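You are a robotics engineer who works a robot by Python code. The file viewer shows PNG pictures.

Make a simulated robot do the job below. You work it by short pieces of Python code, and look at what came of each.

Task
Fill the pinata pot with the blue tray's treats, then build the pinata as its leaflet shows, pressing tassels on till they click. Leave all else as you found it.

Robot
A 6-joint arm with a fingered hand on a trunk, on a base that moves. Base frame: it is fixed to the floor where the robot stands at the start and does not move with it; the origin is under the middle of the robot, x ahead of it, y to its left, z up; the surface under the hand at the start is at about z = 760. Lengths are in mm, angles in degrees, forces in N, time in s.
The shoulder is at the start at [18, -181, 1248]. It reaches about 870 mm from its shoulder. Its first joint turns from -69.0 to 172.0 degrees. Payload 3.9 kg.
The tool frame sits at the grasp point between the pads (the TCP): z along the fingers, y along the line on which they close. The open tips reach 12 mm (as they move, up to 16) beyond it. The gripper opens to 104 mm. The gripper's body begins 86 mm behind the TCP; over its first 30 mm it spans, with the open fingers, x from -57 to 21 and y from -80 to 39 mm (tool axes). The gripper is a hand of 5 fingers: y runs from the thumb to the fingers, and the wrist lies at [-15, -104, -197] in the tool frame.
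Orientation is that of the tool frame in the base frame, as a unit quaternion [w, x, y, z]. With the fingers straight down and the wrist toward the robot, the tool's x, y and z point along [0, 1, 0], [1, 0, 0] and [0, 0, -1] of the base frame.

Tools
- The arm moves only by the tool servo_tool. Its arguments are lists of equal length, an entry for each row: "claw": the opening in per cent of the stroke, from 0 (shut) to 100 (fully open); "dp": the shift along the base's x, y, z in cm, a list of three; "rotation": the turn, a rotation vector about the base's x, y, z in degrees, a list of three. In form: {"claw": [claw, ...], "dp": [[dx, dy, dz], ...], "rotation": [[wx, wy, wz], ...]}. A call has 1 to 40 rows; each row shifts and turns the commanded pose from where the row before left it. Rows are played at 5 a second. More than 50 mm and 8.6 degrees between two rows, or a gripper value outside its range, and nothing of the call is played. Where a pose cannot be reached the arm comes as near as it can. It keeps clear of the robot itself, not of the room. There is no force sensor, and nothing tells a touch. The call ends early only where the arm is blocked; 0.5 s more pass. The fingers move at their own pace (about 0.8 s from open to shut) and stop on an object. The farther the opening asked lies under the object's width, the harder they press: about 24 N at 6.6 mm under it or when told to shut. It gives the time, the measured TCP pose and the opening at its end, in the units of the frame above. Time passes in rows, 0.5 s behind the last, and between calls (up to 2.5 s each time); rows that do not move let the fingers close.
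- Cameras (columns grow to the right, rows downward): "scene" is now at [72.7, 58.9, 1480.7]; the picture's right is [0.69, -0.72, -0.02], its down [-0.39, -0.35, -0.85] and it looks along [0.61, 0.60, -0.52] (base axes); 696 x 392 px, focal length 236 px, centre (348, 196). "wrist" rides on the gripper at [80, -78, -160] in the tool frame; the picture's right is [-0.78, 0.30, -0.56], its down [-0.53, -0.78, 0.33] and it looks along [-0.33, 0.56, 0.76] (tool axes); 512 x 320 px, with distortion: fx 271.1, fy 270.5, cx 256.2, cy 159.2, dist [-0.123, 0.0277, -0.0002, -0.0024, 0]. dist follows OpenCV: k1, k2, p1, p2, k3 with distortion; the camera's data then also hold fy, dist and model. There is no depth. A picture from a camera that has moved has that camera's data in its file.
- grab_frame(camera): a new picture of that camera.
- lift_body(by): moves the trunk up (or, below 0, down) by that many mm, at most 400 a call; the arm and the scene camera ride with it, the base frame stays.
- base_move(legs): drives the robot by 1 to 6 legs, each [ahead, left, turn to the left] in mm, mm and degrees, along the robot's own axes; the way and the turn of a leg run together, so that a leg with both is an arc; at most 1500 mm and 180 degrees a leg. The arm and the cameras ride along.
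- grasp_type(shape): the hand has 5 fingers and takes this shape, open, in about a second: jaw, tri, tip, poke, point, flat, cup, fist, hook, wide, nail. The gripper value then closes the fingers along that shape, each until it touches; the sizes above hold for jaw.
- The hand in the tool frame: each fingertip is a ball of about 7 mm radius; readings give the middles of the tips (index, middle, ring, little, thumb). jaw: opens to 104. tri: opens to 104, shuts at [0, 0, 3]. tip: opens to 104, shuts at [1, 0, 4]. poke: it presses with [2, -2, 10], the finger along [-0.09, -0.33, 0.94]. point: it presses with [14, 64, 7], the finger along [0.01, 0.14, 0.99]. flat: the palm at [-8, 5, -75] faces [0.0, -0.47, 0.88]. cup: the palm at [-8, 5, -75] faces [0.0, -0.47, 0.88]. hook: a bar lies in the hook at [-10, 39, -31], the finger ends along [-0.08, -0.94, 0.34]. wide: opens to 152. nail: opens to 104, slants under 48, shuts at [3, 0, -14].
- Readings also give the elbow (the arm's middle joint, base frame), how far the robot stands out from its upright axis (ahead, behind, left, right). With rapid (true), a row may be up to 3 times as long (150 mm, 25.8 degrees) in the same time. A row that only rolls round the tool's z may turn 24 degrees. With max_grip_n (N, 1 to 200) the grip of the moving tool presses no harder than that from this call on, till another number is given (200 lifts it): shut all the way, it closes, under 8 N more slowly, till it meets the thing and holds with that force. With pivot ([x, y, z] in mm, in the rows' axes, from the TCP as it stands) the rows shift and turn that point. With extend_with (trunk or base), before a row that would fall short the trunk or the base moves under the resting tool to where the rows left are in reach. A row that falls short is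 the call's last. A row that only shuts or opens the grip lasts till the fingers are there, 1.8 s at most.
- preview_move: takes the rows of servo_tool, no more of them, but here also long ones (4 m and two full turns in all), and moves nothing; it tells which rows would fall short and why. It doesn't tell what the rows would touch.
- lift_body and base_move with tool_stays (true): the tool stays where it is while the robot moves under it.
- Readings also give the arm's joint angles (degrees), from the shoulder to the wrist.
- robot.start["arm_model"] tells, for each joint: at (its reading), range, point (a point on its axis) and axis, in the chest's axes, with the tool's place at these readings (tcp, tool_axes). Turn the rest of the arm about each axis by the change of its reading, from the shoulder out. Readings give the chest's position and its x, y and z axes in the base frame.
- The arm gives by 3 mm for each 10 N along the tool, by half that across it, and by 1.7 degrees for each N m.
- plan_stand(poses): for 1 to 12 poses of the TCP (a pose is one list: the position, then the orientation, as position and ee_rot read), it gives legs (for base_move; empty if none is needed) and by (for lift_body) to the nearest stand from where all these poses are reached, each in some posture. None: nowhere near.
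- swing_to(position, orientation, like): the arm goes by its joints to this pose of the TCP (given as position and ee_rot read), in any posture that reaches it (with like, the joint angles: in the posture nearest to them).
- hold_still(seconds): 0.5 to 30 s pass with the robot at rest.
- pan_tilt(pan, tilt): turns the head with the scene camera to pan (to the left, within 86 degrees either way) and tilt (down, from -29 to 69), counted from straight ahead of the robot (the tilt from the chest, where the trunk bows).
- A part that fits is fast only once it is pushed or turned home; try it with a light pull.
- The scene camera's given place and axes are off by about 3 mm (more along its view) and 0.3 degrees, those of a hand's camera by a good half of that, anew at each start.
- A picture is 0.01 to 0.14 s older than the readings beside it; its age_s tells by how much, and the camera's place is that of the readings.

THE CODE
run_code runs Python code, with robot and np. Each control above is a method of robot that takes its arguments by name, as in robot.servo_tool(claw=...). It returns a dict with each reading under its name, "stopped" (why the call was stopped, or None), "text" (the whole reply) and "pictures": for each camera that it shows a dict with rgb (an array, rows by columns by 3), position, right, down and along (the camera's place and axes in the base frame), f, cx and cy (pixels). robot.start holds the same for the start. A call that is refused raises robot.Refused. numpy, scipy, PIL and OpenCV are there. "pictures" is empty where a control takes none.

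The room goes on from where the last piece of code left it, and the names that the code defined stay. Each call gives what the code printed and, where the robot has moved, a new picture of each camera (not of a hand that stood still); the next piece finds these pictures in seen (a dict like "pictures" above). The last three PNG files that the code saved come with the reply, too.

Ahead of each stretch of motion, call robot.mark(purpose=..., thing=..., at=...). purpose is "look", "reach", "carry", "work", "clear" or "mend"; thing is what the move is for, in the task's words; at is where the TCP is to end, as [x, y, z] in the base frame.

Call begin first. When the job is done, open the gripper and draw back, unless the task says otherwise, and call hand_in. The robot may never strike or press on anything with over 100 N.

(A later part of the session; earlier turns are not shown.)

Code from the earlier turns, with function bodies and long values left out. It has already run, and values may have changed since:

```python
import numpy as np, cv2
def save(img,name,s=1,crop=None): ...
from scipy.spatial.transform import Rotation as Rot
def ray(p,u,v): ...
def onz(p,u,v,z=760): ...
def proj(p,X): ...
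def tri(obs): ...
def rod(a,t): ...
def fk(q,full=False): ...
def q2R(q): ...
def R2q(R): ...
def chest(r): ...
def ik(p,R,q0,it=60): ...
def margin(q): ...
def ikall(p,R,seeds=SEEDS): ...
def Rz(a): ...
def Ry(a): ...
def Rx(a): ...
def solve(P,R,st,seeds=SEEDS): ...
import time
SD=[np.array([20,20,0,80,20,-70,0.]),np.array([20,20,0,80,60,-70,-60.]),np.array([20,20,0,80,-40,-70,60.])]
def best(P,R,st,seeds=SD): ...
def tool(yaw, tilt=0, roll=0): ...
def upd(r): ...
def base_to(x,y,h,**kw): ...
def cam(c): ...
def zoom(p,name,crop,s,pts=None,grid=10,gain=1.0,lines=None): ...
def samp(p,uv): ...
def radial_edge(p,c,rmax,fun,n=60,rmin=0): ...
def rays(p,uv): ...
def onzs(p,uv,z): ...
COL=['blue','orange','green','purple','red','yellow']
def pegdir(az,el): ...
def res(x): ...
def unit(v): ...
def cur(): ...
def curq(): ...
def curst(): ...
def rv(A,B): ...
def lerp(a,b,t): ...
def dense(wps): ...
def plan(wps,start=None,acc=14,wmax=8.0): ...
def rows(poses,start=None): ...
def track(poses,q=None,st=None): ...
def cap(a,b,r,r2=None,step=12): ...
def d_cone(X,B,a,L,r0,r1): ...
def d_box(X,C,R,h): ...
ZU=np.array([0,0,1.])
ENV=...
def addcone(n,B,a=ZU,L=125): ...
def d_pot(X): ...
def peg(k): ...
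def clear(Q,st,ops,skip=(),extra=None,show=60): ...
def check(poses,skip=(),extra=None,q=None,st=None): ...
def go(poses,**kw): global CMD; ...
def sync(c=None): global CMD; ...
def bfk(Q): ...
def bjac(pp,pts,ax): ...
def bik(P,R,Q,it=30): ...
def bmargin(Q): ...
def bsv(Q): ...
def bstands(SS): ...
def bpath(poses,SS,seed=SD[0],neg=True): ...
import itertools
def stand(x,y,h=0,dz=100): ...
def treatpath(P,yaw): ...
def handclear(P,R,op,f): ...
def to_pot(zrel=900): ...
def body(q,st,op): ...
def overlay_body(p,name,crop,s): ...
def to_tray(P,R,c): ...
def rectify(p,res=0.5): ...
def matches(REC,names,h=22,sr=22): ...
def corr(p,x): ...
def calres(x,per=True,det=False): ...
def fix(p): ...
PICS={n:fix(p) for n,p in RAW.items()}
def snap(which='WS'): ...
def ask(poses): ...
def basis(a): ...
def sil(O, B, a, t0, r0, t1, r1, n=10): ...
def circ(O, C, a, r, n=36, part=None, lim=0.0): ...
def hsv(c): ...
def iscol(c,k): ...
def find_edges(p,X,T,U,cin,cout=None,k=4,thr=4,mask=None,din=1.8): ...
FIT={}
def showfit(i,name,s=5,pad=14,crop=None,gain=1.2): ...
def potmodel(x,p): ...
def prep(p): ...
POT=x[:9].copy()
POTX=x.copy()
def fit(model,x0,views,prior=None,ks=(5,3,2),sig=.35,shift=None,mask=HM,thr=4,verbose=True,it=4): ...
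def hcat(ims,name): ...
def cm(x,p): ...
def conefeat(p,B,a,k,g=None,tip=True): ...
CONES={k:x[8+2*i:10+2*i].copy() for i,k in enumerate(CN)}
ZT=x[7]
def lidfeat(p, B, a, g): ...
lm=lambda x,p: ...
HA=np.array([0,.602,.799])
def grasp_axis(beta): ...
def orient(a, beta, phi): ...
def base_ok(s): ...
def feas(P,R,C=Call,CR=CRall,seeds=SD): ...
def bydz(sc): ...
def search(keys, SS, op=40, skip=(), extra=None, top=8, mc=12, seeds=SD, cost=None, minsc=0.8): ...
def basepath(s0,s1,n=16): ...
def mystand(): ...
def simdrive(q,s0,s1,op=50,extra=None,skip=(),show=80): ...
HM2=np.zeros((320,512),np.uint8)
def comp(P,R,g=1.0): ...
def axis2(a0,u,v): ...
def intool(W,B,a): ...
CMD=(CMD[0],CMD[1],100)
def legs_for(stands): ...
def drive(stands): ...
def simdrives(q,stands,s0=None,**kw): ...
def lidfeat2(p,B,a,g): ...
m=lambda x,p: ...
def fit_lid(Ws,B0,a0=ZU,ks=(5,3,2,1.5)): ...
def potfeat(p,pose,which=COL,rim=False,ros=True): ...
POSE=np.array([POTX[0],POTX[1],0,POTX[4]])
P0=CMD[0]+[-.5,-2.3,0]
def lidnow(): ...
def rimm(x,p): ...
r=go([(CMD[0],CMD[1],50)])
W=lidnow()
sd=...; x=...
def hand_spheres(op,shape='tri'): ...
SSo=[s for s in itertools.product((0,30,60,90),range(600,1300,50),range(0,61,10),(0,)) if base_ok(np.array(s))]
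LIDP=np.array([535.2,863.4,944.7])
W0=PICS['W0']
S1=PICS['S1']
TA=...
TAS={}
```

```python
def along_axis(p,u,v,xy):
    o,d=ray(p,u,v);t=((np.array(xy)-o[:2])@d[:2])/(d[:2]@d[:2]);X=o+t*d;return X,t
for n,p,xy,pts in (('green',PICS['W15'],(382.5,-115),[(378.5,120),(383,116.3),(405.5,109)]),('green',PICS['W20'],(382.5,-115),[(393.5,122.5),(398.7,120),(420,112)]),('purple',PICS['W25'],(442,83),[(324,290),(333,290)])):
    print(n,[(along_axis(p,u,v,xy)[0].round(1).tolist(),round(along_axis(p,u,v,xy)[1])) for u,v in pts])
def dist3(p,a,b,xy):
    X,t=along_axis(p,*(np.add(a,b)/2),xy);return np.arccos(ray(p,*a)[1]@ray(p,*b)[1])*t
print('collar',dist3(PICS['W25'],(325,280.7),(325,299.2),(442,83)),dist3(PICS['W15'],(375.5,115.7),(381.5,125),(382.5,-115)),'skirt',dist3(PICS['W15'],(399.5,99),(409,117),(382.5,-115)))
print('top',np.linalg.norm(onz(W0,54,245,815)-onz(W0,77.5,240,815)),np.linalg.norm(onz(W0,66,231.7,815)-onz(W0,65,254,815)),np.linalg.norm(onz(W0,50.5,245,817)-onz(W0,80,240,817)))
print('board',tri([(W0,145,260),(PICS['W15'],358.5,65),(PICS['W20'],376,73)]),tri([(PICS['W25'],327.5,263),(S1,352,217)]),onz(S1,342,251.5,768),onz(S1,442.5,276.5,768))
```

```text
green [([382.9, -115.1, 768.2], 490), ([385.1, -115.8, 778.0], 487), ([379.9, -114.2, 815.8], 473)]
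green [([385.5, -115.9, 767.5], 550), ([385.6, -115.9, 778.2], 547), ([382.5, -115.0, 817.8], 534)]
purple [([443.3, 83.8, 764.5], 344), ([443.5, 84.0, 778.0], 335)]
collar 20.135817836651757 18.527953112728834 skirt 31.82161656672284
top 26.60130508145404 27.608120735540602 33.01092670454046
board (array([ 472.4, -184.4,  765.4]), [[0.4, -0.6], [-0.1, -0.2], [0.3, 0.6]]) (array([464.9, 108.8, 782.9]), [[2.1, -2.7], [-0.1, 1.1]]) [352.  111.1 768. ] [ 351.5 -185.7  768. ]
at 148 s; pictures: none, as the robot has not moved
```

```python
TAS={'purple':(442,83),'pink':(443,3.7),'yellow':(442.3,-75.8),'blue':(442.3,-156),'red':(383,44),'orange':(383,-36),'green':(382.5,-115)}
for k,xy in TAS.items(): ENV['t_'+k]=lambda X,B=np.array([*xy,764.]):d_cone(X,B,ZU,56,10,17)
def peg(k):
    if k=='pink': return LIDP.copy(),ZU.copy()
    a=POSE[3]+60*COL.index(k);return np.array([POSE[0],POSE[1],POTX[7]+POSE[2]])+POTX[6]*pegdir(a,0),pegdir(a,24.9)
def mount(k,tassel=False):
    B,a=peg(k)
    ENV['c_'+k]=(lambda X:np.minimum(d_cone(X,B,a,129,29,6),d_cone(X,B+119*a,a,56,10,17))) if tassel else (lambda X:d_cone(X,B,a,129,29,6))
ENV0=dict(ENV)
for k in COL+['pink']: mount(k)
SSb=[s for s in itertools.product((-100,-50,0,30,60,90,115),range(250,1600,75),range(-40,91,10),(0,100)) if base_ok(np.array(s))];print(len(SSb))
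def keys_for(k,beta,phi,d0,d1):
    B,a=peg(k);R=orient(a,beta,phi);off=-R@np.array([0,0,3.])
    return [(B+a*d0+off,R),(B+a*d1+off,R)]
t=time.time()
for beta in (-45,-60,-75,-90,60,75):
    for phi in (-70,-35,0,35,70):
        o=search(keys_for('blue',beta,phi,149,185),SSb,op=30,skip=('c_blue',),top=1,seeds=SD[:2],mc=15)
        if o: print(beta,phi,o[0])
print(time.time()-t)
```

```text
2716
-45 0 (0.92, 0.92, (115, 775, 80, 100), [15, 54, 67, 57, -99, -22], {})
-60 -70 (1.11, 1.11, (90, 1450, 40, 0), [11, 52, 54, -10, -86, -41], {})
-60 -35 (1.23, 1.23, (90, 1450, 30, 0), [25, 52, 63, 15, -89, -73], {})
-60 0 (1.21, 1.21, (115, 700, 80, 100), [23, 45, 68, 40, -96, -31], {'c_pink': 43})
-60 35 (1.31, 1.31, (115, 775, 70, 100), [9, 58, 75, 86, -77, -56], {})
-75 -70 (1.57, 1.57, (90, 1450, 30, 0), [18, 41, 58, -29, -76, -55], {})
-75 -35 (1.6, 1.74, (90, 1450, 20, 0), [29, 40, 70, 6, -82, -88], {})
-75 0 (1.6, 1.67, (115, 700, 80, 100), [11, 47, 84, 37, -88, -30], {'c_pink': 44})
-75 35 (1.6, 1.64, (115, 775, 60, 0), [18, 56, 95, 77, -80, -51], {})
-75 70 (1.22, 1.22, (115, 775, 60, 0), [21, 59, 67, 120, -81, -91], {'wall': 36})
-90 -35 (1.6, 1.61, (115, 1525, 20, 100), [8, 47, 64, 16, -49, -91], {})
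-90 0 (1.6, 1.85, (115, 700, 80, 100), [1, 47, 94, 26, -81, -30], {'c_pink': 20})
-90 35 (1.6, 1.83, (60, 850, 50, 100), [20, 41, 79, 67, -69, -82], {})
-90 70 (1.6, 1.71, (115, 775, 50, 0), [25, 47, 76, 110, -73, -96], {'c_yellow': 38})
60 -70 (1.58, 1.58, (90, 1450, 30, 0), [16, 49, 66, -16, -91, 90], {})
60 -35 (1.08, 1.08, (0, 1225, 40, 0), [38, 46, 58, 4, -98, 72], {})
60 0 (1.28, 1.28, (90, 775, 70, 100), [10, 53, 79, 51, -93, 108], {})
60 35 (1.22, 1.22, (115, 700, 70, 0), [16, 63, 76, 89, -82, 89], {'wall': 32})
75 -70 (1.6, 1.65, (0, 1300, 40, 0), [19, 44, 64, -25, -90, 105], {'c_orange': 34})
75 -35 (1.6, 1.64, (0, 1225, 30, 0), [39, 34, 65, -5, -90, 79], {})
75 0 (1.6, 1.71, (60, 850, 60, 100), [8, 49, 85, 42, -84, 113], {'c_pink': 37})
75 35 (1.6, 1.63, (115, 775, 60, 100), [8, 50, 78, 78, -68, 90], {})
18.59490466117859
at 148 s; pictures: none, as the robot has not moved
```

```python
ENV=dict(ENV0)
TG=68
def conepick(k,yaw): return np.array([*CONES[k],ZT+TG+3.3]),tool(yaw)
P,R=conepick('orange',30)
p1=plan([dict(p=CMD[0]+[0,0,45],b=15,v=25),dict(p=[565,800,1025],R=tool(22))]);Q1=check(p1)
s1=(80,790,52,0);Pe,Re=simdrives(Q1[-1],[s1])
p2=plan([dict(p=P+[0,0,130],R=R,c=55,b=40),dict(p=P+[0,0,85]),dict(p=P)],start=(Pe,Re,100));Q2=check(p2,q=Q1[-1],st=stand(*s1));print(bsv(Q2).min())
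robot.mark(purpose='reach',thing="orange cone",at=P.tolist())
r=go(p1);r=upd(robot.grasp_type(shape='tri'));CMD=(CMD[0],CMD[1],100);Wa=snap('W')
r=drive([s1]);Wb,Sb=snap()
p2=plan([dict(p=P+[0,0,130],R=R,c=55,b=40),dict(p=P+[0,0,80])]);Q2=check(p2);r=go(p2);W,S=snap()
save(Wb['rgb'],'a.png',2);save(W['rgb'],'b.png',2.5)
```

```text
rows 6 ikerr 0.0002 margin 21 maxdq 5 qend [ 39.  31.  93.  20. -94.  15.] clear {'pot': (12, 0, 'hand')}
drive {'pot': (64, 'arm')} maxx 80 legs 373 tcp end [ 775.   959.2 1025.7]
rows 9 ikerr 0.0001 margin 22 maxdq 6 qend [ 32.  34.  60.  25. -58.   6.] clear {'wall': (34, 8, 'hand'), 'c_orange': (9, 8, 'hand'), 'pot': (44, 8, 'arm')}
0.43105684544790246
t 149.6 at [ 564.7  801.9 1025.7] err [-0.3  1.9  0.7] rot [-0.   0.2  0. ] grip 52.9
base [77.4, 787.6, 51.8] tcp [773.8, 960.1, 1026.6] t 153.4 grip 96.4
rows 7 ikerr 0.0002 margin 22 maxdq 7 qend [ 34.  39.  71.  28. -70.  10.] clear {'wall': (34, 6, 'hand'), 'c_orange': (28, 6, 'hand')}
t 156.1 at [860.6 882.6 910. ] err [ 0.9 -1.4 -2.1] rot [0.1 0.2 0.2] grip 57.3
at 156 s; pictures: scene, wrist, a.png, b.png
```

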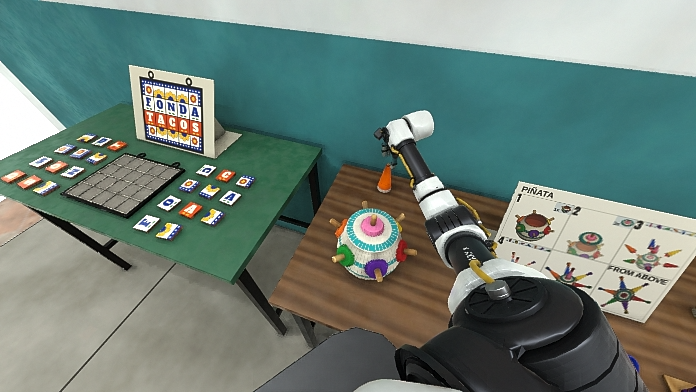

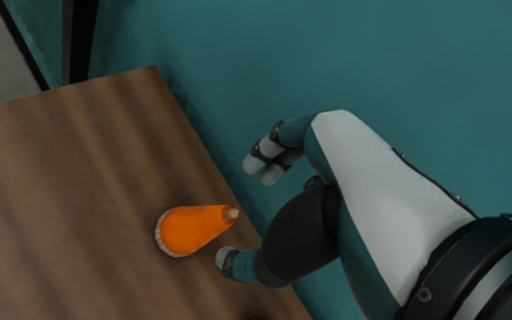

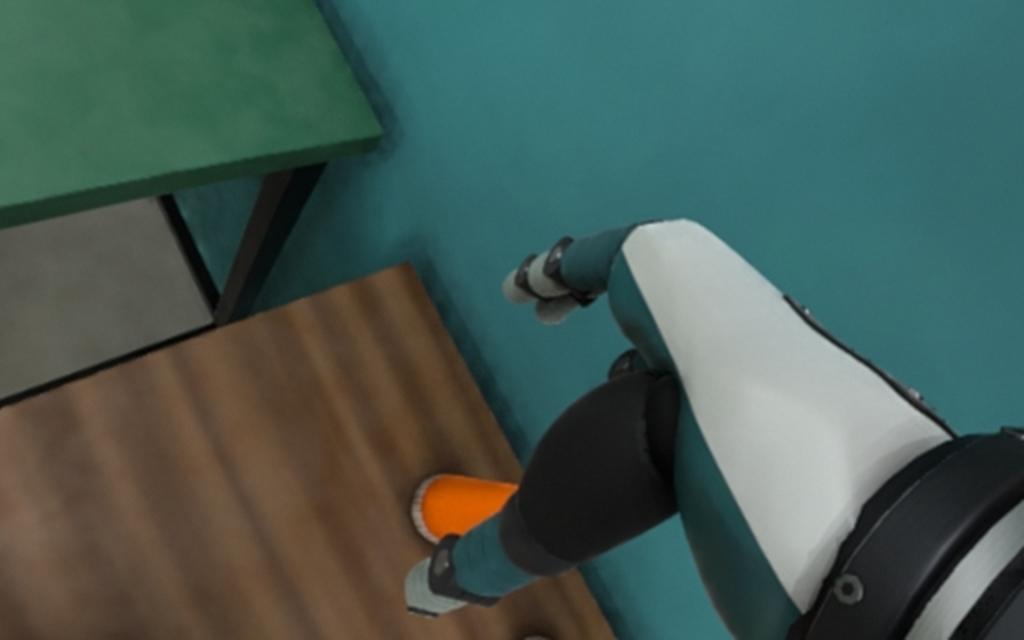

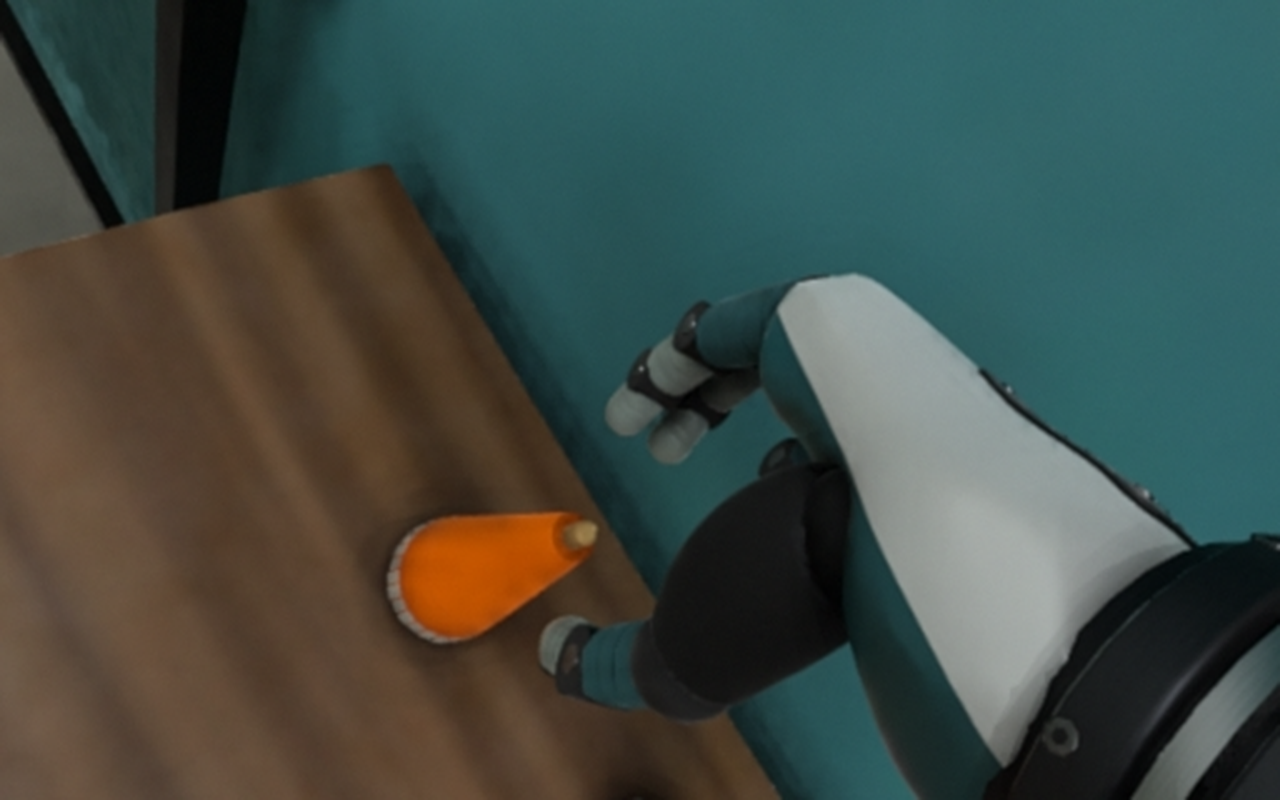

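```python
np.set_printoptions(precision=2)
def fit_upright(Ws,k,xy):
    x,sd=fit(lambda x,p:conefeat(p,x,ZU,k),np.r_[xy,ZT],Ws,ks=(5,3,2),mask=HM2,prior=lambda x:np.array([(x[2]-ZT)/.7]));return x
def fit_cone(Ws,k,B0,a0,ks=(6,3,2),prior=None,tip=True):
    m=lambda x,p:conefeat(p,x[:3],axis2(a0,x[3],x[4]),k,tip=tip)
    pr=None if prior is None else (lambda x:prior(x[:3],axis2(a0,x[3],x[4])))
    x,sd=fit(m,np.r_[B0,0,0],Ws,ks=ks,mask=HM2,prior=pr);return x[:3],axis2(a0,x[3],x[4]),sd
x=fit_upright([W],'orange',CONES['orange']);print(x,FIT['sd']);im0=showfit(0,None,7)
B,a,sd=fit_cone([W],'orange',x,ZU);print('free',B,a.round(3).tolist(),sd)
CONES['orange']=x[:2];P,R=conepick('orange',30);Pc,Rc=comp(P,R)
r=go(plan([dict(p=Pc+[0,0,45],R=Rc,c=52,b=10,v=25),dict(p=Pc,v=18)]));print('off',cur()[0]-P);Wg=snap('W')
x=fit_upright([Wg],'orange',x[:2]);print(x,intool(Wg,x,ZU));im1=showfit(0,None,7)
hcat([im0,im1],'a.png')
```

```text
n/med px [(69, 0.14)]
[860.55 884.46 761.51] [0.23 0.1  0.5 ]
n/med px [(69, 0.07)]
free [860.   884.59 763.6 ] [-0.006, 0.002, 1.0] [0.34 0.19 1.25 0.14 0.31]
t 157.8 at [859.9 886.9 834. ] err [ 0.26  1.02 -0.14] rot [-0.21 -0.14 -0.1 ] grip 54.0
off [-0.65  2.44  1.93]
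n/med px [(38, 0.14)]
[859.72 883.53 760.88] (array([-2.26, -1.99, 73.13]), array([-0.01,  0.  , -1.  ]))
at 158 s; pictures: scene, wrist, a.png
```

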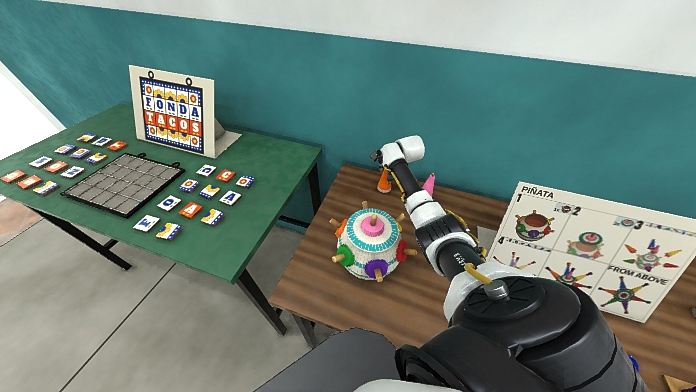

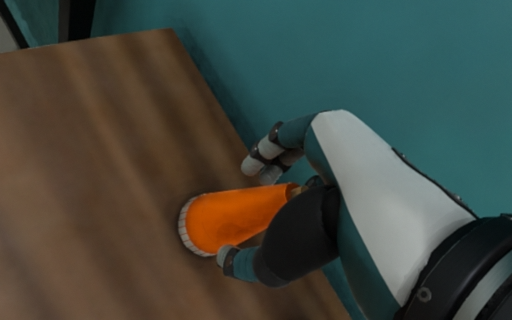

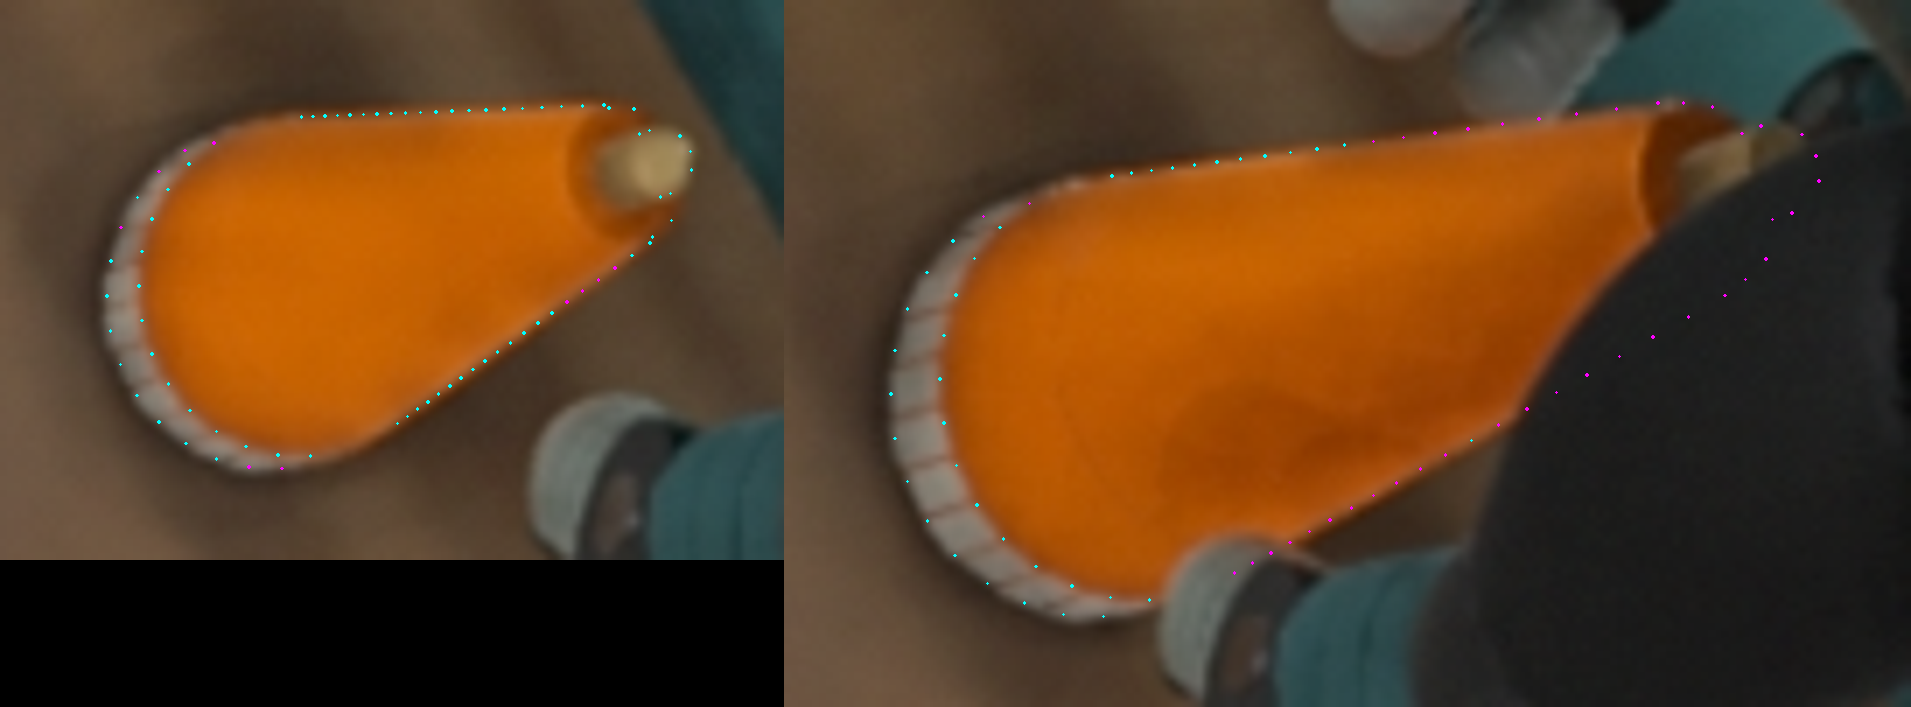

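```python
HM3=np.zeros((320,512),np.uint8)
cv2.fillPoly(HM3,[np.array([(512,150),(330,178),(305,184),(285,195),(270,210),(260,230),(246,232),(238,226),(226,228),(219,240),(222,262),(250,280),(275,288),(338,262),(365,320),(512,320)])],1)
def fit_cone(Ws,k,B0,a0,ks=(6,3,2),prior=None,tip=True,mask=None):
    def m(x,p):
        B=x[:3];a=axis2(a0,x[3],x[4]);F=conefeat(p,B,a,k,tip=tip)
        return F
    pr=None if prior is None else (lambda x:prior(x[:3],axis2(a0,x[3],x[4])))
    x,sd=fit(m,np.r_[B0,0,0],Ws,ks=ks,mask=HM3 if mask is None else mask,prior=pr);return x[:3],axis2(a0,x[3],x[4]),sd
R=cur()[1];Pc=Pc+R@np.array([-2,-1.7,0])+[0,0,-1.5]
r=go([(Pc,Rc,44),(Pc,Rc,0),(Pc,Rc,0)],max_grip_n=12);print(r['fingertips']);Wh=snap('W')
robot.mark(purpose='carry',thing="orange cone onto the orange peg",at=(peg('orange')[0]+peg('orange')[1]*71).tolist())
r=go(plan([dict(p=Pc+[0,0,30],v=15)]));print(r['fingertips']);W=snap('W')
ims=[]
for w in (Wh,W):
    P,R=w['tcp'];B,a,sd=fit_cone([w],'orange',P+R@np.array([0,0,71]),-R[:,2]);print(intool(w,B,a),sd);ims.append(showfit(0,None,6))
hcat(ims,'a.png')
```

```text
t 159.9 at [859.7 883.3 832.6] err [ 0.54 -0.01 -0.05] rot [-0.21 -0.14 -0.1 ] grip 26.6
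[[8.3, 20.0, 3.5], [-7.6, 20.6, 3.6], [-25.0, -6.7, -62.2], [-36.2, -7.8, -68.7], [-0.2, -22.9, 3.3]]
t 161.0 at [860.2 883.1 862.2] err [ 1.04 -0.21 -0.45] rot [-0.21 -0.14 -0.1 ] grip 26.5
[[8.3, 20.0, 3.5], [-7.6, 20.6, 3.6], [-25.3, -5.0, -65.1], [-36.2, -5.6, -70.3], [0.6, -22.2, 2.4]]
n/med px [(52, 0.18)]
(array([ 1.95, -2.73, 71.39]), array([ 0., -0., -1.])) [0.38 0.16 1.32 0.25 0.66]
n/med px [(54, 0.17)]
(array([ 1.75, -2.83, 70.66]), array([ 0.  ,  0.01, -1.  ])) [0.33 0.16 1.17 0.23 0.65]
at 161 s; pictures: scene, wrist, a.png
```

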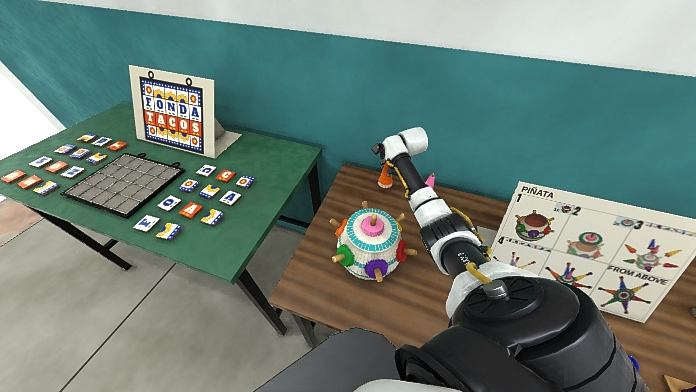

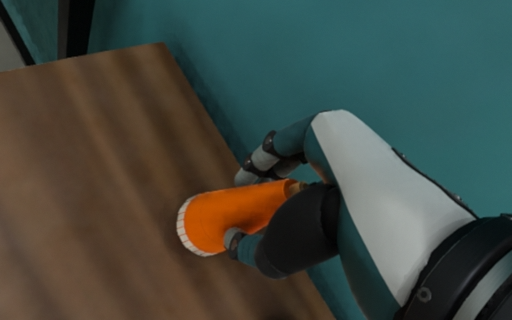

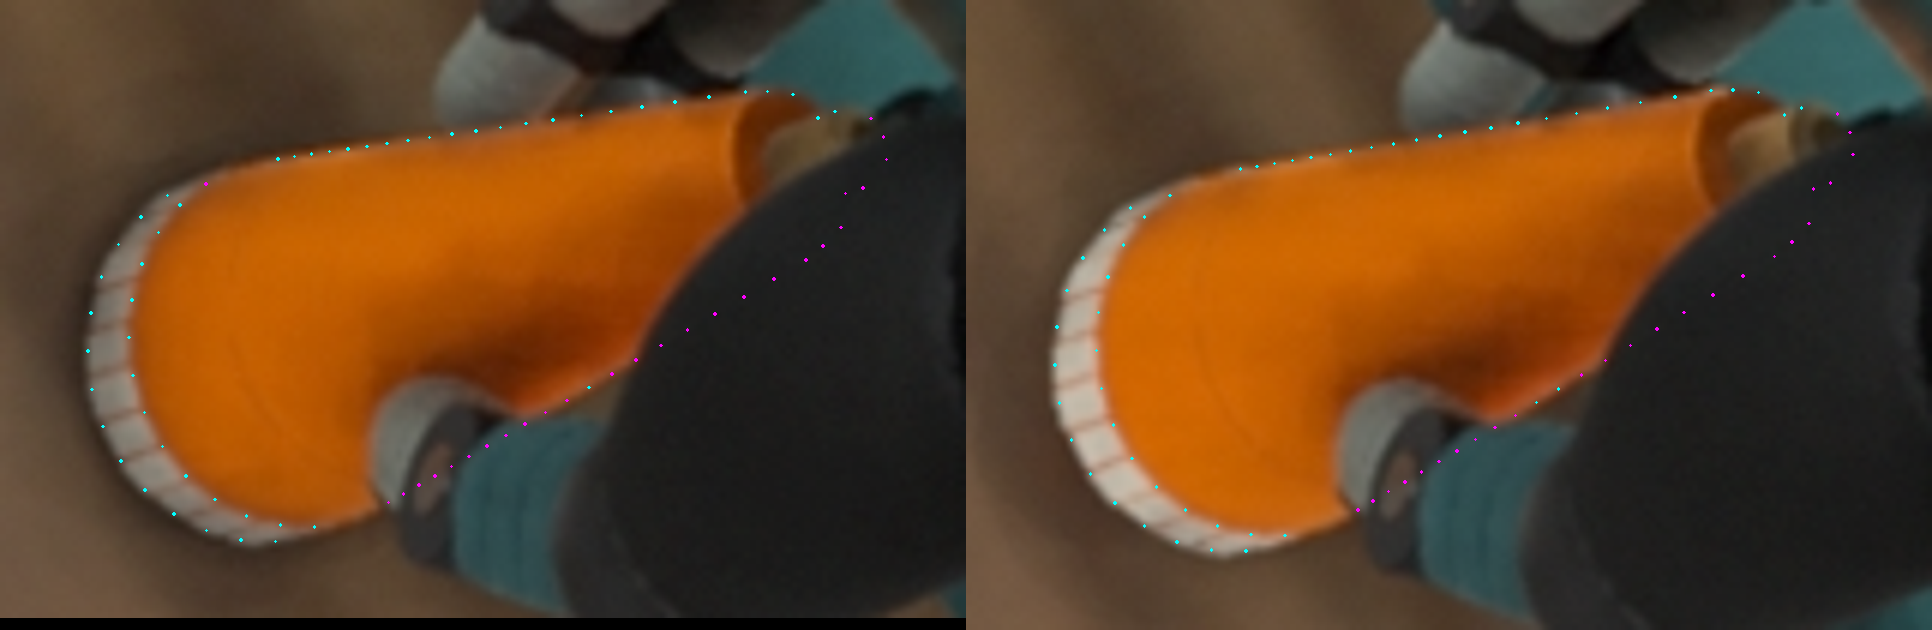

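```python
L=[]
for n,p in PICS.items():
    if n[0]=='W' and 'tcp' in p:
        P,R=p['tcp'];Bm=np.c_[p['right'],p['down'],p['along']]
        L.append((R.T@(p['position']-P),R.T@Bm))
T=np.array([l[0] for l in L]);Rm=Rot.from_matrix(np.array([l[1] for l in L]));mR=Rm.mean()
print(T.mean(0),T.std(0),np.degrees((Rm*mR.inv()).as_rotvec()).std(0));print(T[-6:])
CT=np.median(T,0);CRt=mR.as_matrix()
def intool(W,B,a):
    Bm=np.c_[W['right'],W['down'],W['along']];return CT+CRt@Bm.T@(B-W['position']),CRt@Bm.T@a
def toolpose(W):
    Bm=np.c_[W['right'],W['down'],W['along']];R=Bm@CRt.T;return W['position']-R@CT,R
for w in (Wg,Wh,W):
    P,R=toolpose(w);B,a,sd=fit_cone([w],'orange',P+R@np.array([0,0,71]),-R[:,2]);print(intool(w,B,a),P-w['tcp'][0],B)
```

```text
[  79.09  -78.78 -159.83] [1.25 0.88 0.83] [0.1  0.08 0.07]
[[  79.88  -79.1  -161.03]
 [  79.82  -78.04 -159.4 ]
 [  81.04  -77.05 -160.82]
 [  78.09  -78.78 -159.47]
 [  80.09  -79.03 -158.39]
 [  80.2   -78.84 -159.59]]
n/med px [(49, 0.12)]
(array([-1.34, -2.01, 72.82]), array([-0., -0., -1.])) [ 0.56 -0.88 -0.28] [859.78 883.54 760.9 ]
n/med px [(50, 0.17)]
(array([ 1.04, -2.53, 69.8 ]), array([ 0.  , -0.01, -1.  ])) [-0.66  0.58 -1.37] [856.71 883.19 761.42]
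n/med px [(54, 0.16)]
(array([ 0.61, -2.85, 70.43]), array([ 0.  ,  0.01, -1.  ])) [-0.53  0.95 -0.18] [857.27 882.83 791.58]
at 161 s; pictures: none, as the robot has not moved
```

```python
np.set_printoptions(precision=1)
def part_spheres(Bt,at,kind='cone'):
    if kind=='cone': return np.array([[*(Bt+at*t),r_] for t,r_ in ((14,29),(30,25),(50,21),(70,18),(90,14),(110,10))])
    return np.array([[*(Bt+at*t),r_] for t,r_ in ((8,11),(22,13),(38,17))])
def place_pose(k,Bt,at,phi,gap,base_t=0):
    # tool pose that puts the held part's base 'gap' before its seat
    B,a=peg(k);e=unit(HA-(HA@at)*at);ref=np.array([1.,0,0]) if abs(a[2])>.98 else -ZU
    f=rod(a,np.radians(phi))@unit(ref-(ref@a)*a);R=np.c_[a,f,np.cross(a,f)]@np.c_[at,e,np.cross(at,e)].T
    return B+a*(base_t+gap)-R@Bt,R
def qfor(P,R,s,seed):
    c,cr=stand(*s) if len(s)==4 else s;q,n=ik(cr.T@(P-c),cr.T@R,seed,80);assert n<3e-3,n;return q
def jwps(qs,st,start=None,c=None,n=10):
    # smooth joint-space curve through qs (Bezier when three or more), as Cartesian waypoints
    qs=np.array(qs);N=max(6,int(np.abs(np.diff(qs,axis=0)).max(1).sum()/5));o=[];c0,cr=st
    p0,R0=fk(qs[0]);e=np.zeros(3) if start is None else start[0]-(c0+cr@p0);w=np.zeros(3) if start is None else rv(cr@R0,start[1])
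    for f in np.linspace(0,1,N+1)[1:]:
        Z=qs
        while len(Z)>1: Z=Z[:-1]*(1-f)+Z[1:]*f
        p,R=fk(Z[0]);d=dict(p=c0+cr@p+e*(1-f),R=Rot.from_rotvec(w*(1-f)).as_matrix()@cr@R,b=20)
        if c is not None: d['c']=start[2]+(c-start[2])*f
        o.append(d)
    return o
Bt,at=intool(W,B,a);EX=part_spheres(Bt,at);del ENV['c_orange']
s0=mystand()
SSp=[s for s in itertools.product((-200,-150,-100,-50,0,40),range(700,1600,50),range(-30,71,10),(0,)) if base_ok(np.array(s))]
cost=lambda s:np.hypot(s[0]-s0[0],s[1]-s0[1])/1500+abs(s[2]-s0[2])/250
for phi in (-90,-70,-50,-30,-10):
    for o in search([place_pose('orange',Bt,at,phi,g) for g in (0,45,90)],SSp,op=30,top=2,cost=cost,skip=('pegs',),mc=20): print(phi,o)
```

```text
-90 (1.27, 1.8, (-150, 1150, 40, 0), [33, 16, 54, -57, -85, 18], {})
-90 (1.26, 1.74, (-200, 1200, 50, 0), [25, 34, 54, -40, -83, 22], {})
-70 (1.27, 1.77, (-150, 1150, 40, 0), [34, 18, 59, -43, -86, -4], {})
-70 (1.26, 1.8, (-200, 1200, 50, 0), [25, 37, 59, -25, -85, 0], {})
-50 (1.26, 1.63, (-200, 1200, 50, 0), [29, 39, 58, -12, -88, -20], {})
-50 (1.2, 1.57, (-200, 1250, 50, 0), [21, 46, 62, -4, -87, -19], {})
-30 (1.07, 1.53, (-150, 1300, 30, 0), [44, 24, 51, -17, -88, -51], {})
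-30 (1.06, 1.55, (-150, 1350, 30, 0), [41, 29, 51, -12, -86, -53], {})
-10 (0.66, 1.12, (-100, 1250, 20, 0), [53, 7, 41, -24, -96, -66], {})
-10 (0.6, 0.97, (-150, 1200, 40, 0), [48, 27, 45, -10, -100, -60], {})
at 161 s; pictures: none, as the robot has not moved
```

```python
phi=-65;s1=(-165,1190,43,0);st1=stand(*s1)
Pq,Rq=place_pose('orange',Bt,at,phi,95);qpre=qfor(Pq,Rq,s1,np.array([30,25,0,58,-30,-85,-5.]));print(qpre,'cam',Pq+Rq@CT,'tcp',Pq)
p1=plan([dict(p=[850,884,1000],b=50,v=40),dict(p=[830,890,1050],R=tool(30,10),v=40)],acc=10);Q1=check(p1,extra=EX)
Pe,Re=simdrives(Q1[-1],[s1],extra=EX,op=30)
p2=plan(jwps([Q1[-1],qpre],st1,(Pe,Re,0))+[dict(p=place_pose('orange',Bt,at,phi,52)[0],R=Rq,v=20)],start=(Pe,Re,0),acc=10);Q2=check(p2,q=Q1[-1],st=st1,extra=EX);print(bsv(Q2).min(),np.array([p[0] for p in p2]).round().tolist())
```

```text
[ 42.3  18.2   0.   53.9 -41.4 -89.7 -10.1] cam [ 471.2 1278.8  976. ] tcp [ 561.4 1109.1  943.4]
rows 9 ikerr 0.0001 margin 34 maxdq 6 qend [ 29.  49.  96.  31. -78.  23.] clear {'table': (24, 0, 'load'), 'wall': (35, 0, 'hand')}
drive {'wall': (75, 'hand')} maxx 77 legs 372 tcp end [ 593.7 1171.4 1051.5]
rows 14 ikerr 0.0002 margin 26 maxdq 9 qend [ 36.  22.  59. -37. -89. -10.] clear {'pot': (42, 13, 'load'), 'pegs': (3, 13, 'load')}
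0.4569000932516927 [[597.0, 1167.0, 1047.0], [603.0, 1158.0, 1038.0], [610.0, 1144.0, 1024.0], [615.0, 1128.0, 1006.0], [615.0, 1113.0, 986.0], [611.0, 1102.0, 970.0], [604.0, 1095.0, 957.0], [594.0, 1093.0, 948.0], [584.0, 1094.0, 943.0], [573.0, 1100.0, 941.0], [565.0, 1106.0, 943.0], [560.0, 1091.0, 935.0], [558.0, 1077.0, 928.0], [558.0, 1070.0, 925.0]]
at 161 s; pictures: none, as the robot has not moved
```

```python
r=go(p1);r=drive([s1]);Wa=snap('W')
st1=curst();qpre=qfor(Pq,Rq,st1,qpre)
p2=plan(jwps([curq(),qpre],st1,CMD)+[dict(p=place_pose('orange',Bt,at,phi,52)[0],R=Rq,v=20)],acc=10);Q2=check(p2,extra=EX)
r=go(p2);print(r['fingertips']);W,S=snap()
save(W['rgb'],'a.png',3);zoom(S,'b.png',(240,110,480,290),6,grid=0)
```

```text
t 163.2 at [ 830.2  890.3 1050.4] err [0.2 0.3 0.4] rot [-0.   0.2 -0.1] grip 25.8
base [-160.8, 1186.7, 43.1] tcp [595.4, 1173.3, 1049.8] t 166.5 grip 26.0
rows 14 ikerr 0.0002 margin 25 maxdq 8 qend [ 36.  22.  60. -37. -90. -10.] clear {'pot': (42, 13, 'load'), 'pegs': (3, 13, 'load')}
t 169.7 at [ 558.5 1069.7  925.3] err [ 0.8 -0.6  0. ] rot [-0.1  0.4  0.4] grip 26.0
[[8.3, 20.0, 3.5], [-7.6, 20.6, 3.6], [-25.6, -2.9, -65.0], [-36.2, -5.6, -70.3], [-0.2, -23.8, 3.5]]
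at 170 s; pictures: scene, wrist, a.png, b.png
```

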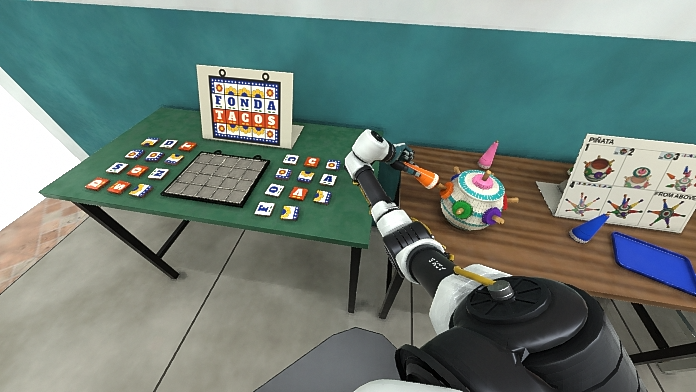

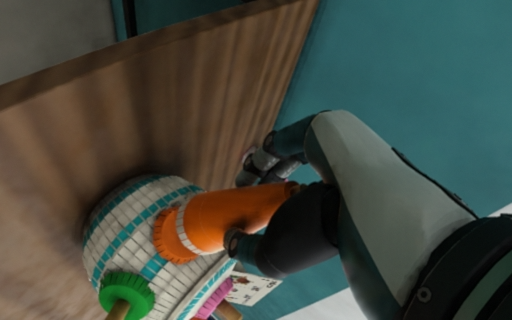

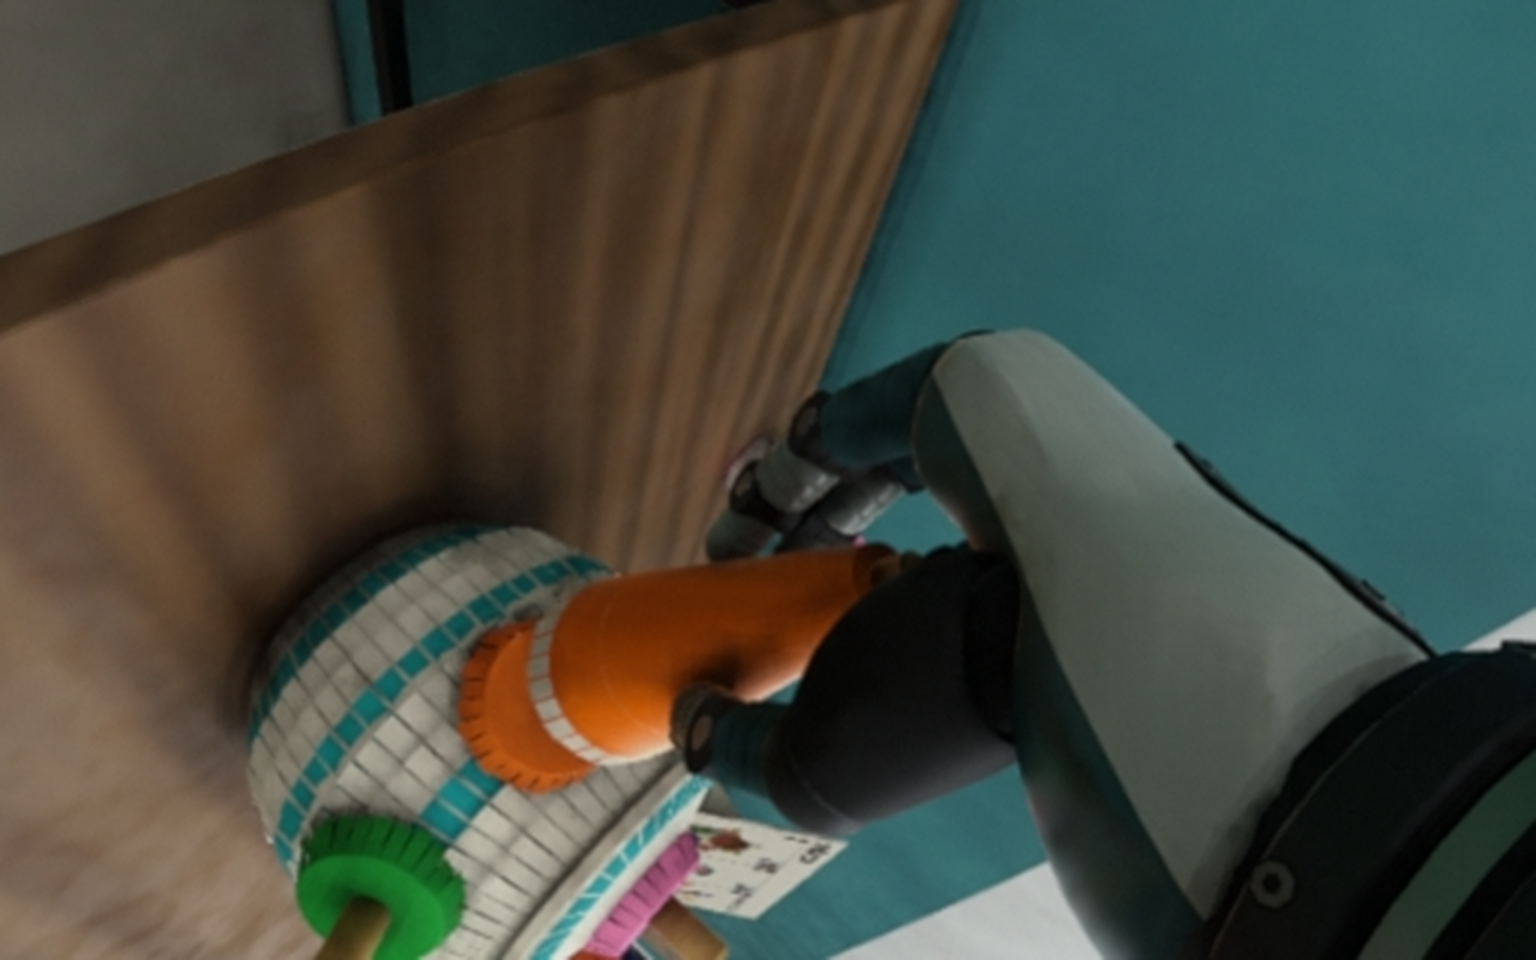

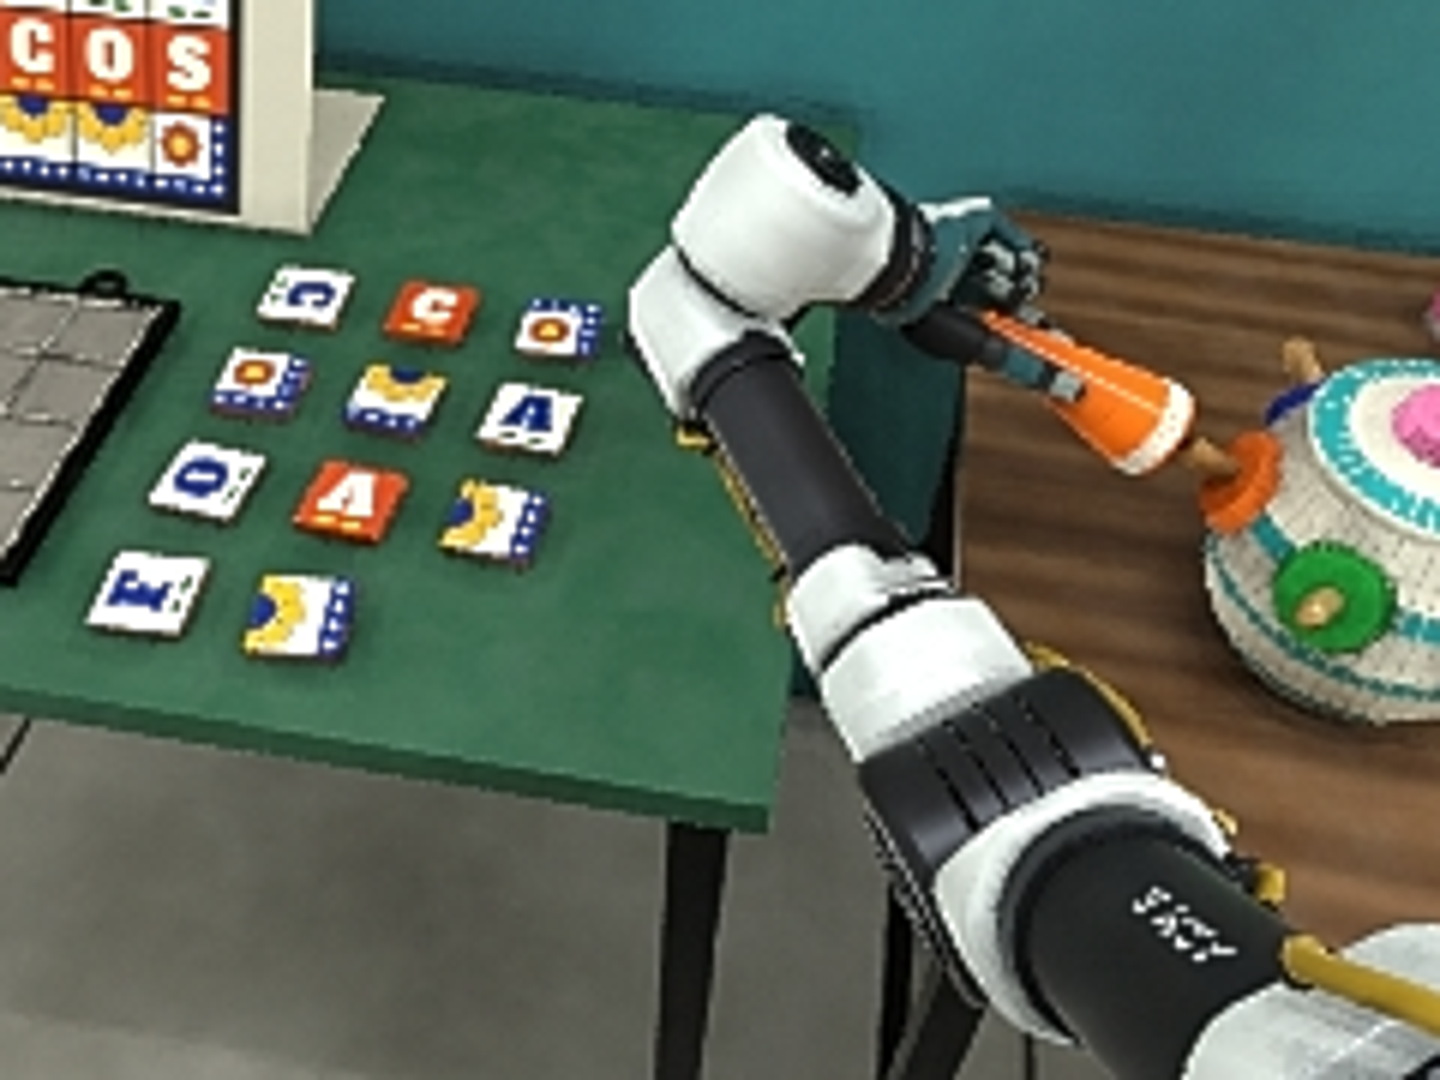

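```python
def on_sphere(p,u,v,C=np.array([535.3,862.8,833.]),Rr=96):
    o,d=ray(p,u,v);b=(C-o)@d;t=b-np.sqrt(b*b-((C-o)@(C-o)-Rr*Rr));X=o+t*d;return round(X[2],1),round(np.hypot(*(X-C)[:2]),1)
zoom(W,'a.png',(75,165,260,320),7,gain=1.3)
print([on_sphere(W,*uv) for uv in ((146,262),(153,269),(124,231),(129,235),(108,208),(112,211))])
print([on_sphere(PICS['W8'],*uv) for uv in ((108,250),(120,250))])
```

```text
[(np.float64(866.0), np.float64(90.1)), (np.float64(875.5), np.float64(86.1)), (np.float64(826.7), np.float64(95.8)), (np.float64(834.1), np.float64(96.0)), (np.float64(787.0), np.float64(84.3)), (np.float64(795.7), np.float64(88.5))]
[(np.float64(862.6), np.float64(91.3)), (np.float64(875.3), np.float64(86.2))]
at 170 s; pictures: a.png
```

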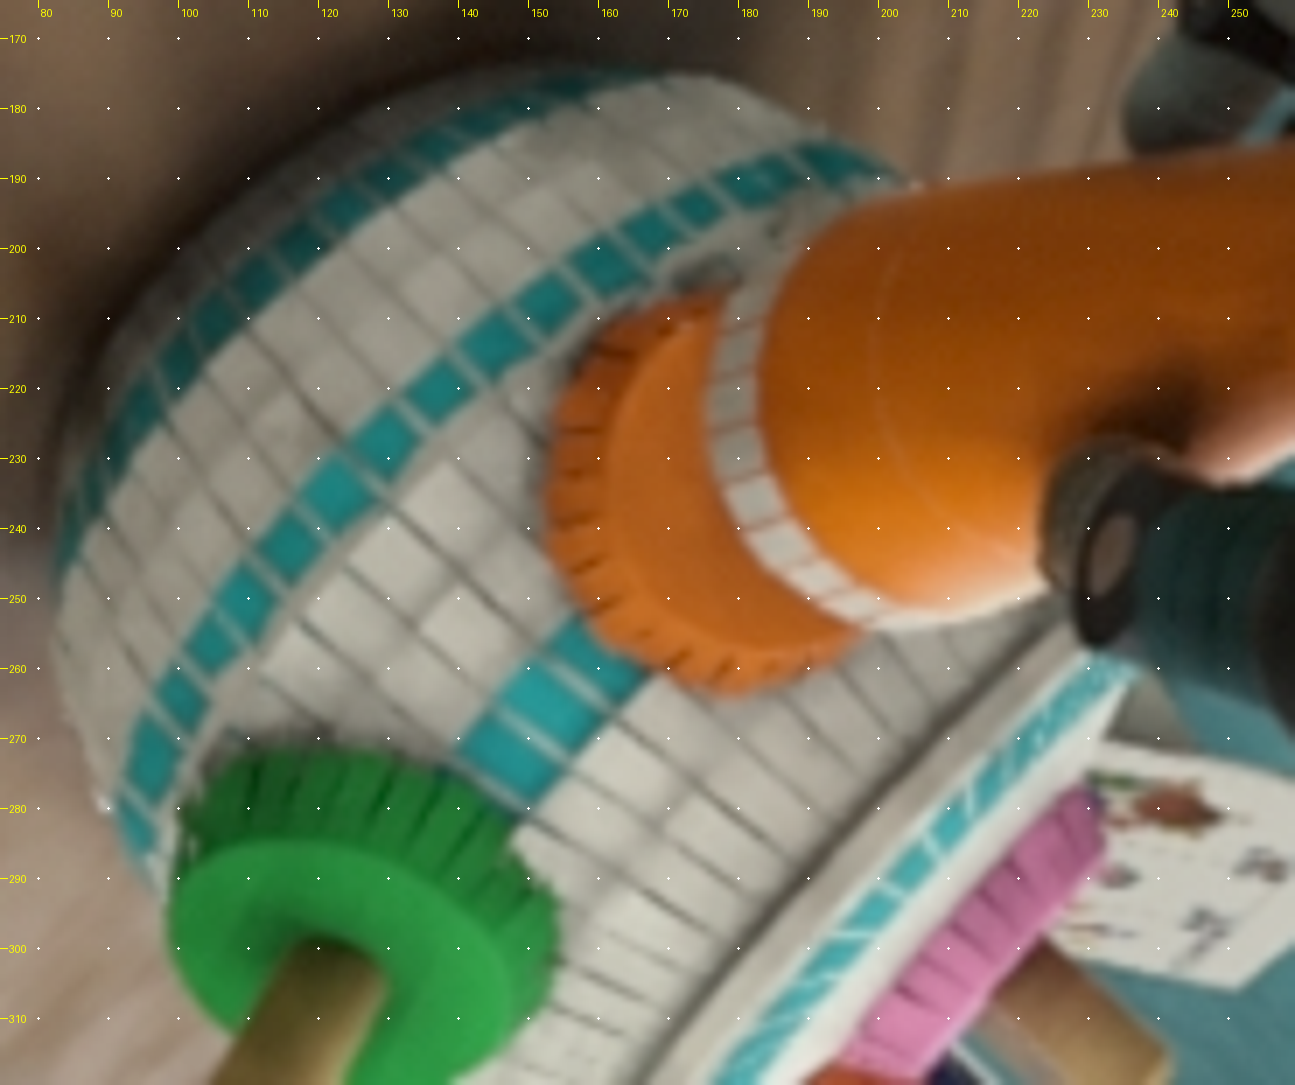

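```python
np.set_printoptions(precision=2)
def potfull(p,pose,g,pegs=COL,ros=COL,lid=True,stripes=True):
    cx,cy,dz,az=pose;_,_,zr,rr,_,el,rb,zb,L,rp,rro=POTX;O=p['position'];F=[];O0=p['O0']
    rf,hf,rn=g[:3]
    for k in COL:
        i=COL.index(k);a=pegdir(az+60*i,el);B=np.array([cx,cy,zb+dz])+rb*pegdir(az+60*i,0);c=unit(O0-peg(k)[0])@peg(k)[1]
        if k in pegs and c>-.6:
            F.append((*sil(O,B,a,8 if c>0 else 18,rp,L-4,rp,8),'wood',None))
            X,T,U=circ(O,B+L*a,a,rp-1.5,3,'far' if c>0 else 'near',1.2);F.append((X,T,U*.3+a,'wood',None))
        if k in ros and c>-.2:
            if c<.85: F.append((*circ(O,B,a,rro,18,'far' if c>0 else 'near',.2),k,None))
            if c>.3:
                X,T,U=circ(O,B-hf*a,a,rf,24,'near',.15);F.append((X,T,U*.4-a,k,None))
                F.append((*circ(O,B,a,rn,20,'near',.2),k,k))
    if stripes:
        for j in range(3):
            for e in (0,1):
                z,r_=g[3+4*j+2*e:5+4*j+2*e];C=np.array([cx,cy,z+dz]);nz=(-.45,0,.4)[j]
                if unit(O0-[535,863,z])[2]>(.55,.85,.97)[j]: continue
                X,T,U=circ(O,C,ZU,r_,50,'near',.45);F.append((X,T,(ZU-nz*U)*(1 if e else -1),'teal','white',1.6))
    return F
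G0=np.array([30,13,26.2,787,84.3,795.7,88.5,826.7,95.8,834.1,96,864,90.5,875.4,86.1])
for n,p in PICS.items(): p['O0']=p['position']
VW=[dict(PICS[n]) for n in ('W2','W4','W8','W9','W30','W51','W58','S1','S2','S50')]+[dict(W,mask=HM3),S]
def pm(x,p): return potfull(p,x[:4],x[4:],pegs=[k for k in COL if not(p is W and k=='orange')])
t=time.time();x,sd=fit(pm,np.r_[POSE,G0],VW,shift=(.7,.08),ks=(4,2,1.5),mask=HM2,prior=lambda x:np.r_[x[2]/.05,(x[4:]-G0)/3]);print(time.time()-t,x,sd,FIT['S'][-2:])
showfit(len(VW)-2,'a.png',6,crop=(75,165,260,320));showfit(2,'b.png',5,crop=(60,100,260,320));showfit(len(VW)-1,'c.png',12,crop=(400,150,520,240))
```

```text
n/med px [(266, 0.21), (303, 0.27), (139, 0.21), (121, 0.26), (261, 0.27), (134, 0.34), (200, 0.2), (214, 0.22), (248, 0.2), (264, 0.23), (159, 0.24), (259, 0.25)]
29.93672776222229 [535.03 862.63   0.    24.58  31.3   10.82  26.05 787.    84.3  793.37  89.89 822.05  94.11 831.69  94.11 866.38  91.47 880.78  86.98] [0.27 0.27 0.05 0.03 0.09 0.14 0.07 2.99 2.99 1.52 2.55 0.41 0.6  0.55 0.91 0.27 0.11 0.31 0.12] [[-0.32 -0.52 -0.49  0.01 -0.03  0.07]
 [ 0.16 -0.02 -0.12 -0.    0.04  0.03]]
at 170 s; pictures: a.png, b.png, c.png
```

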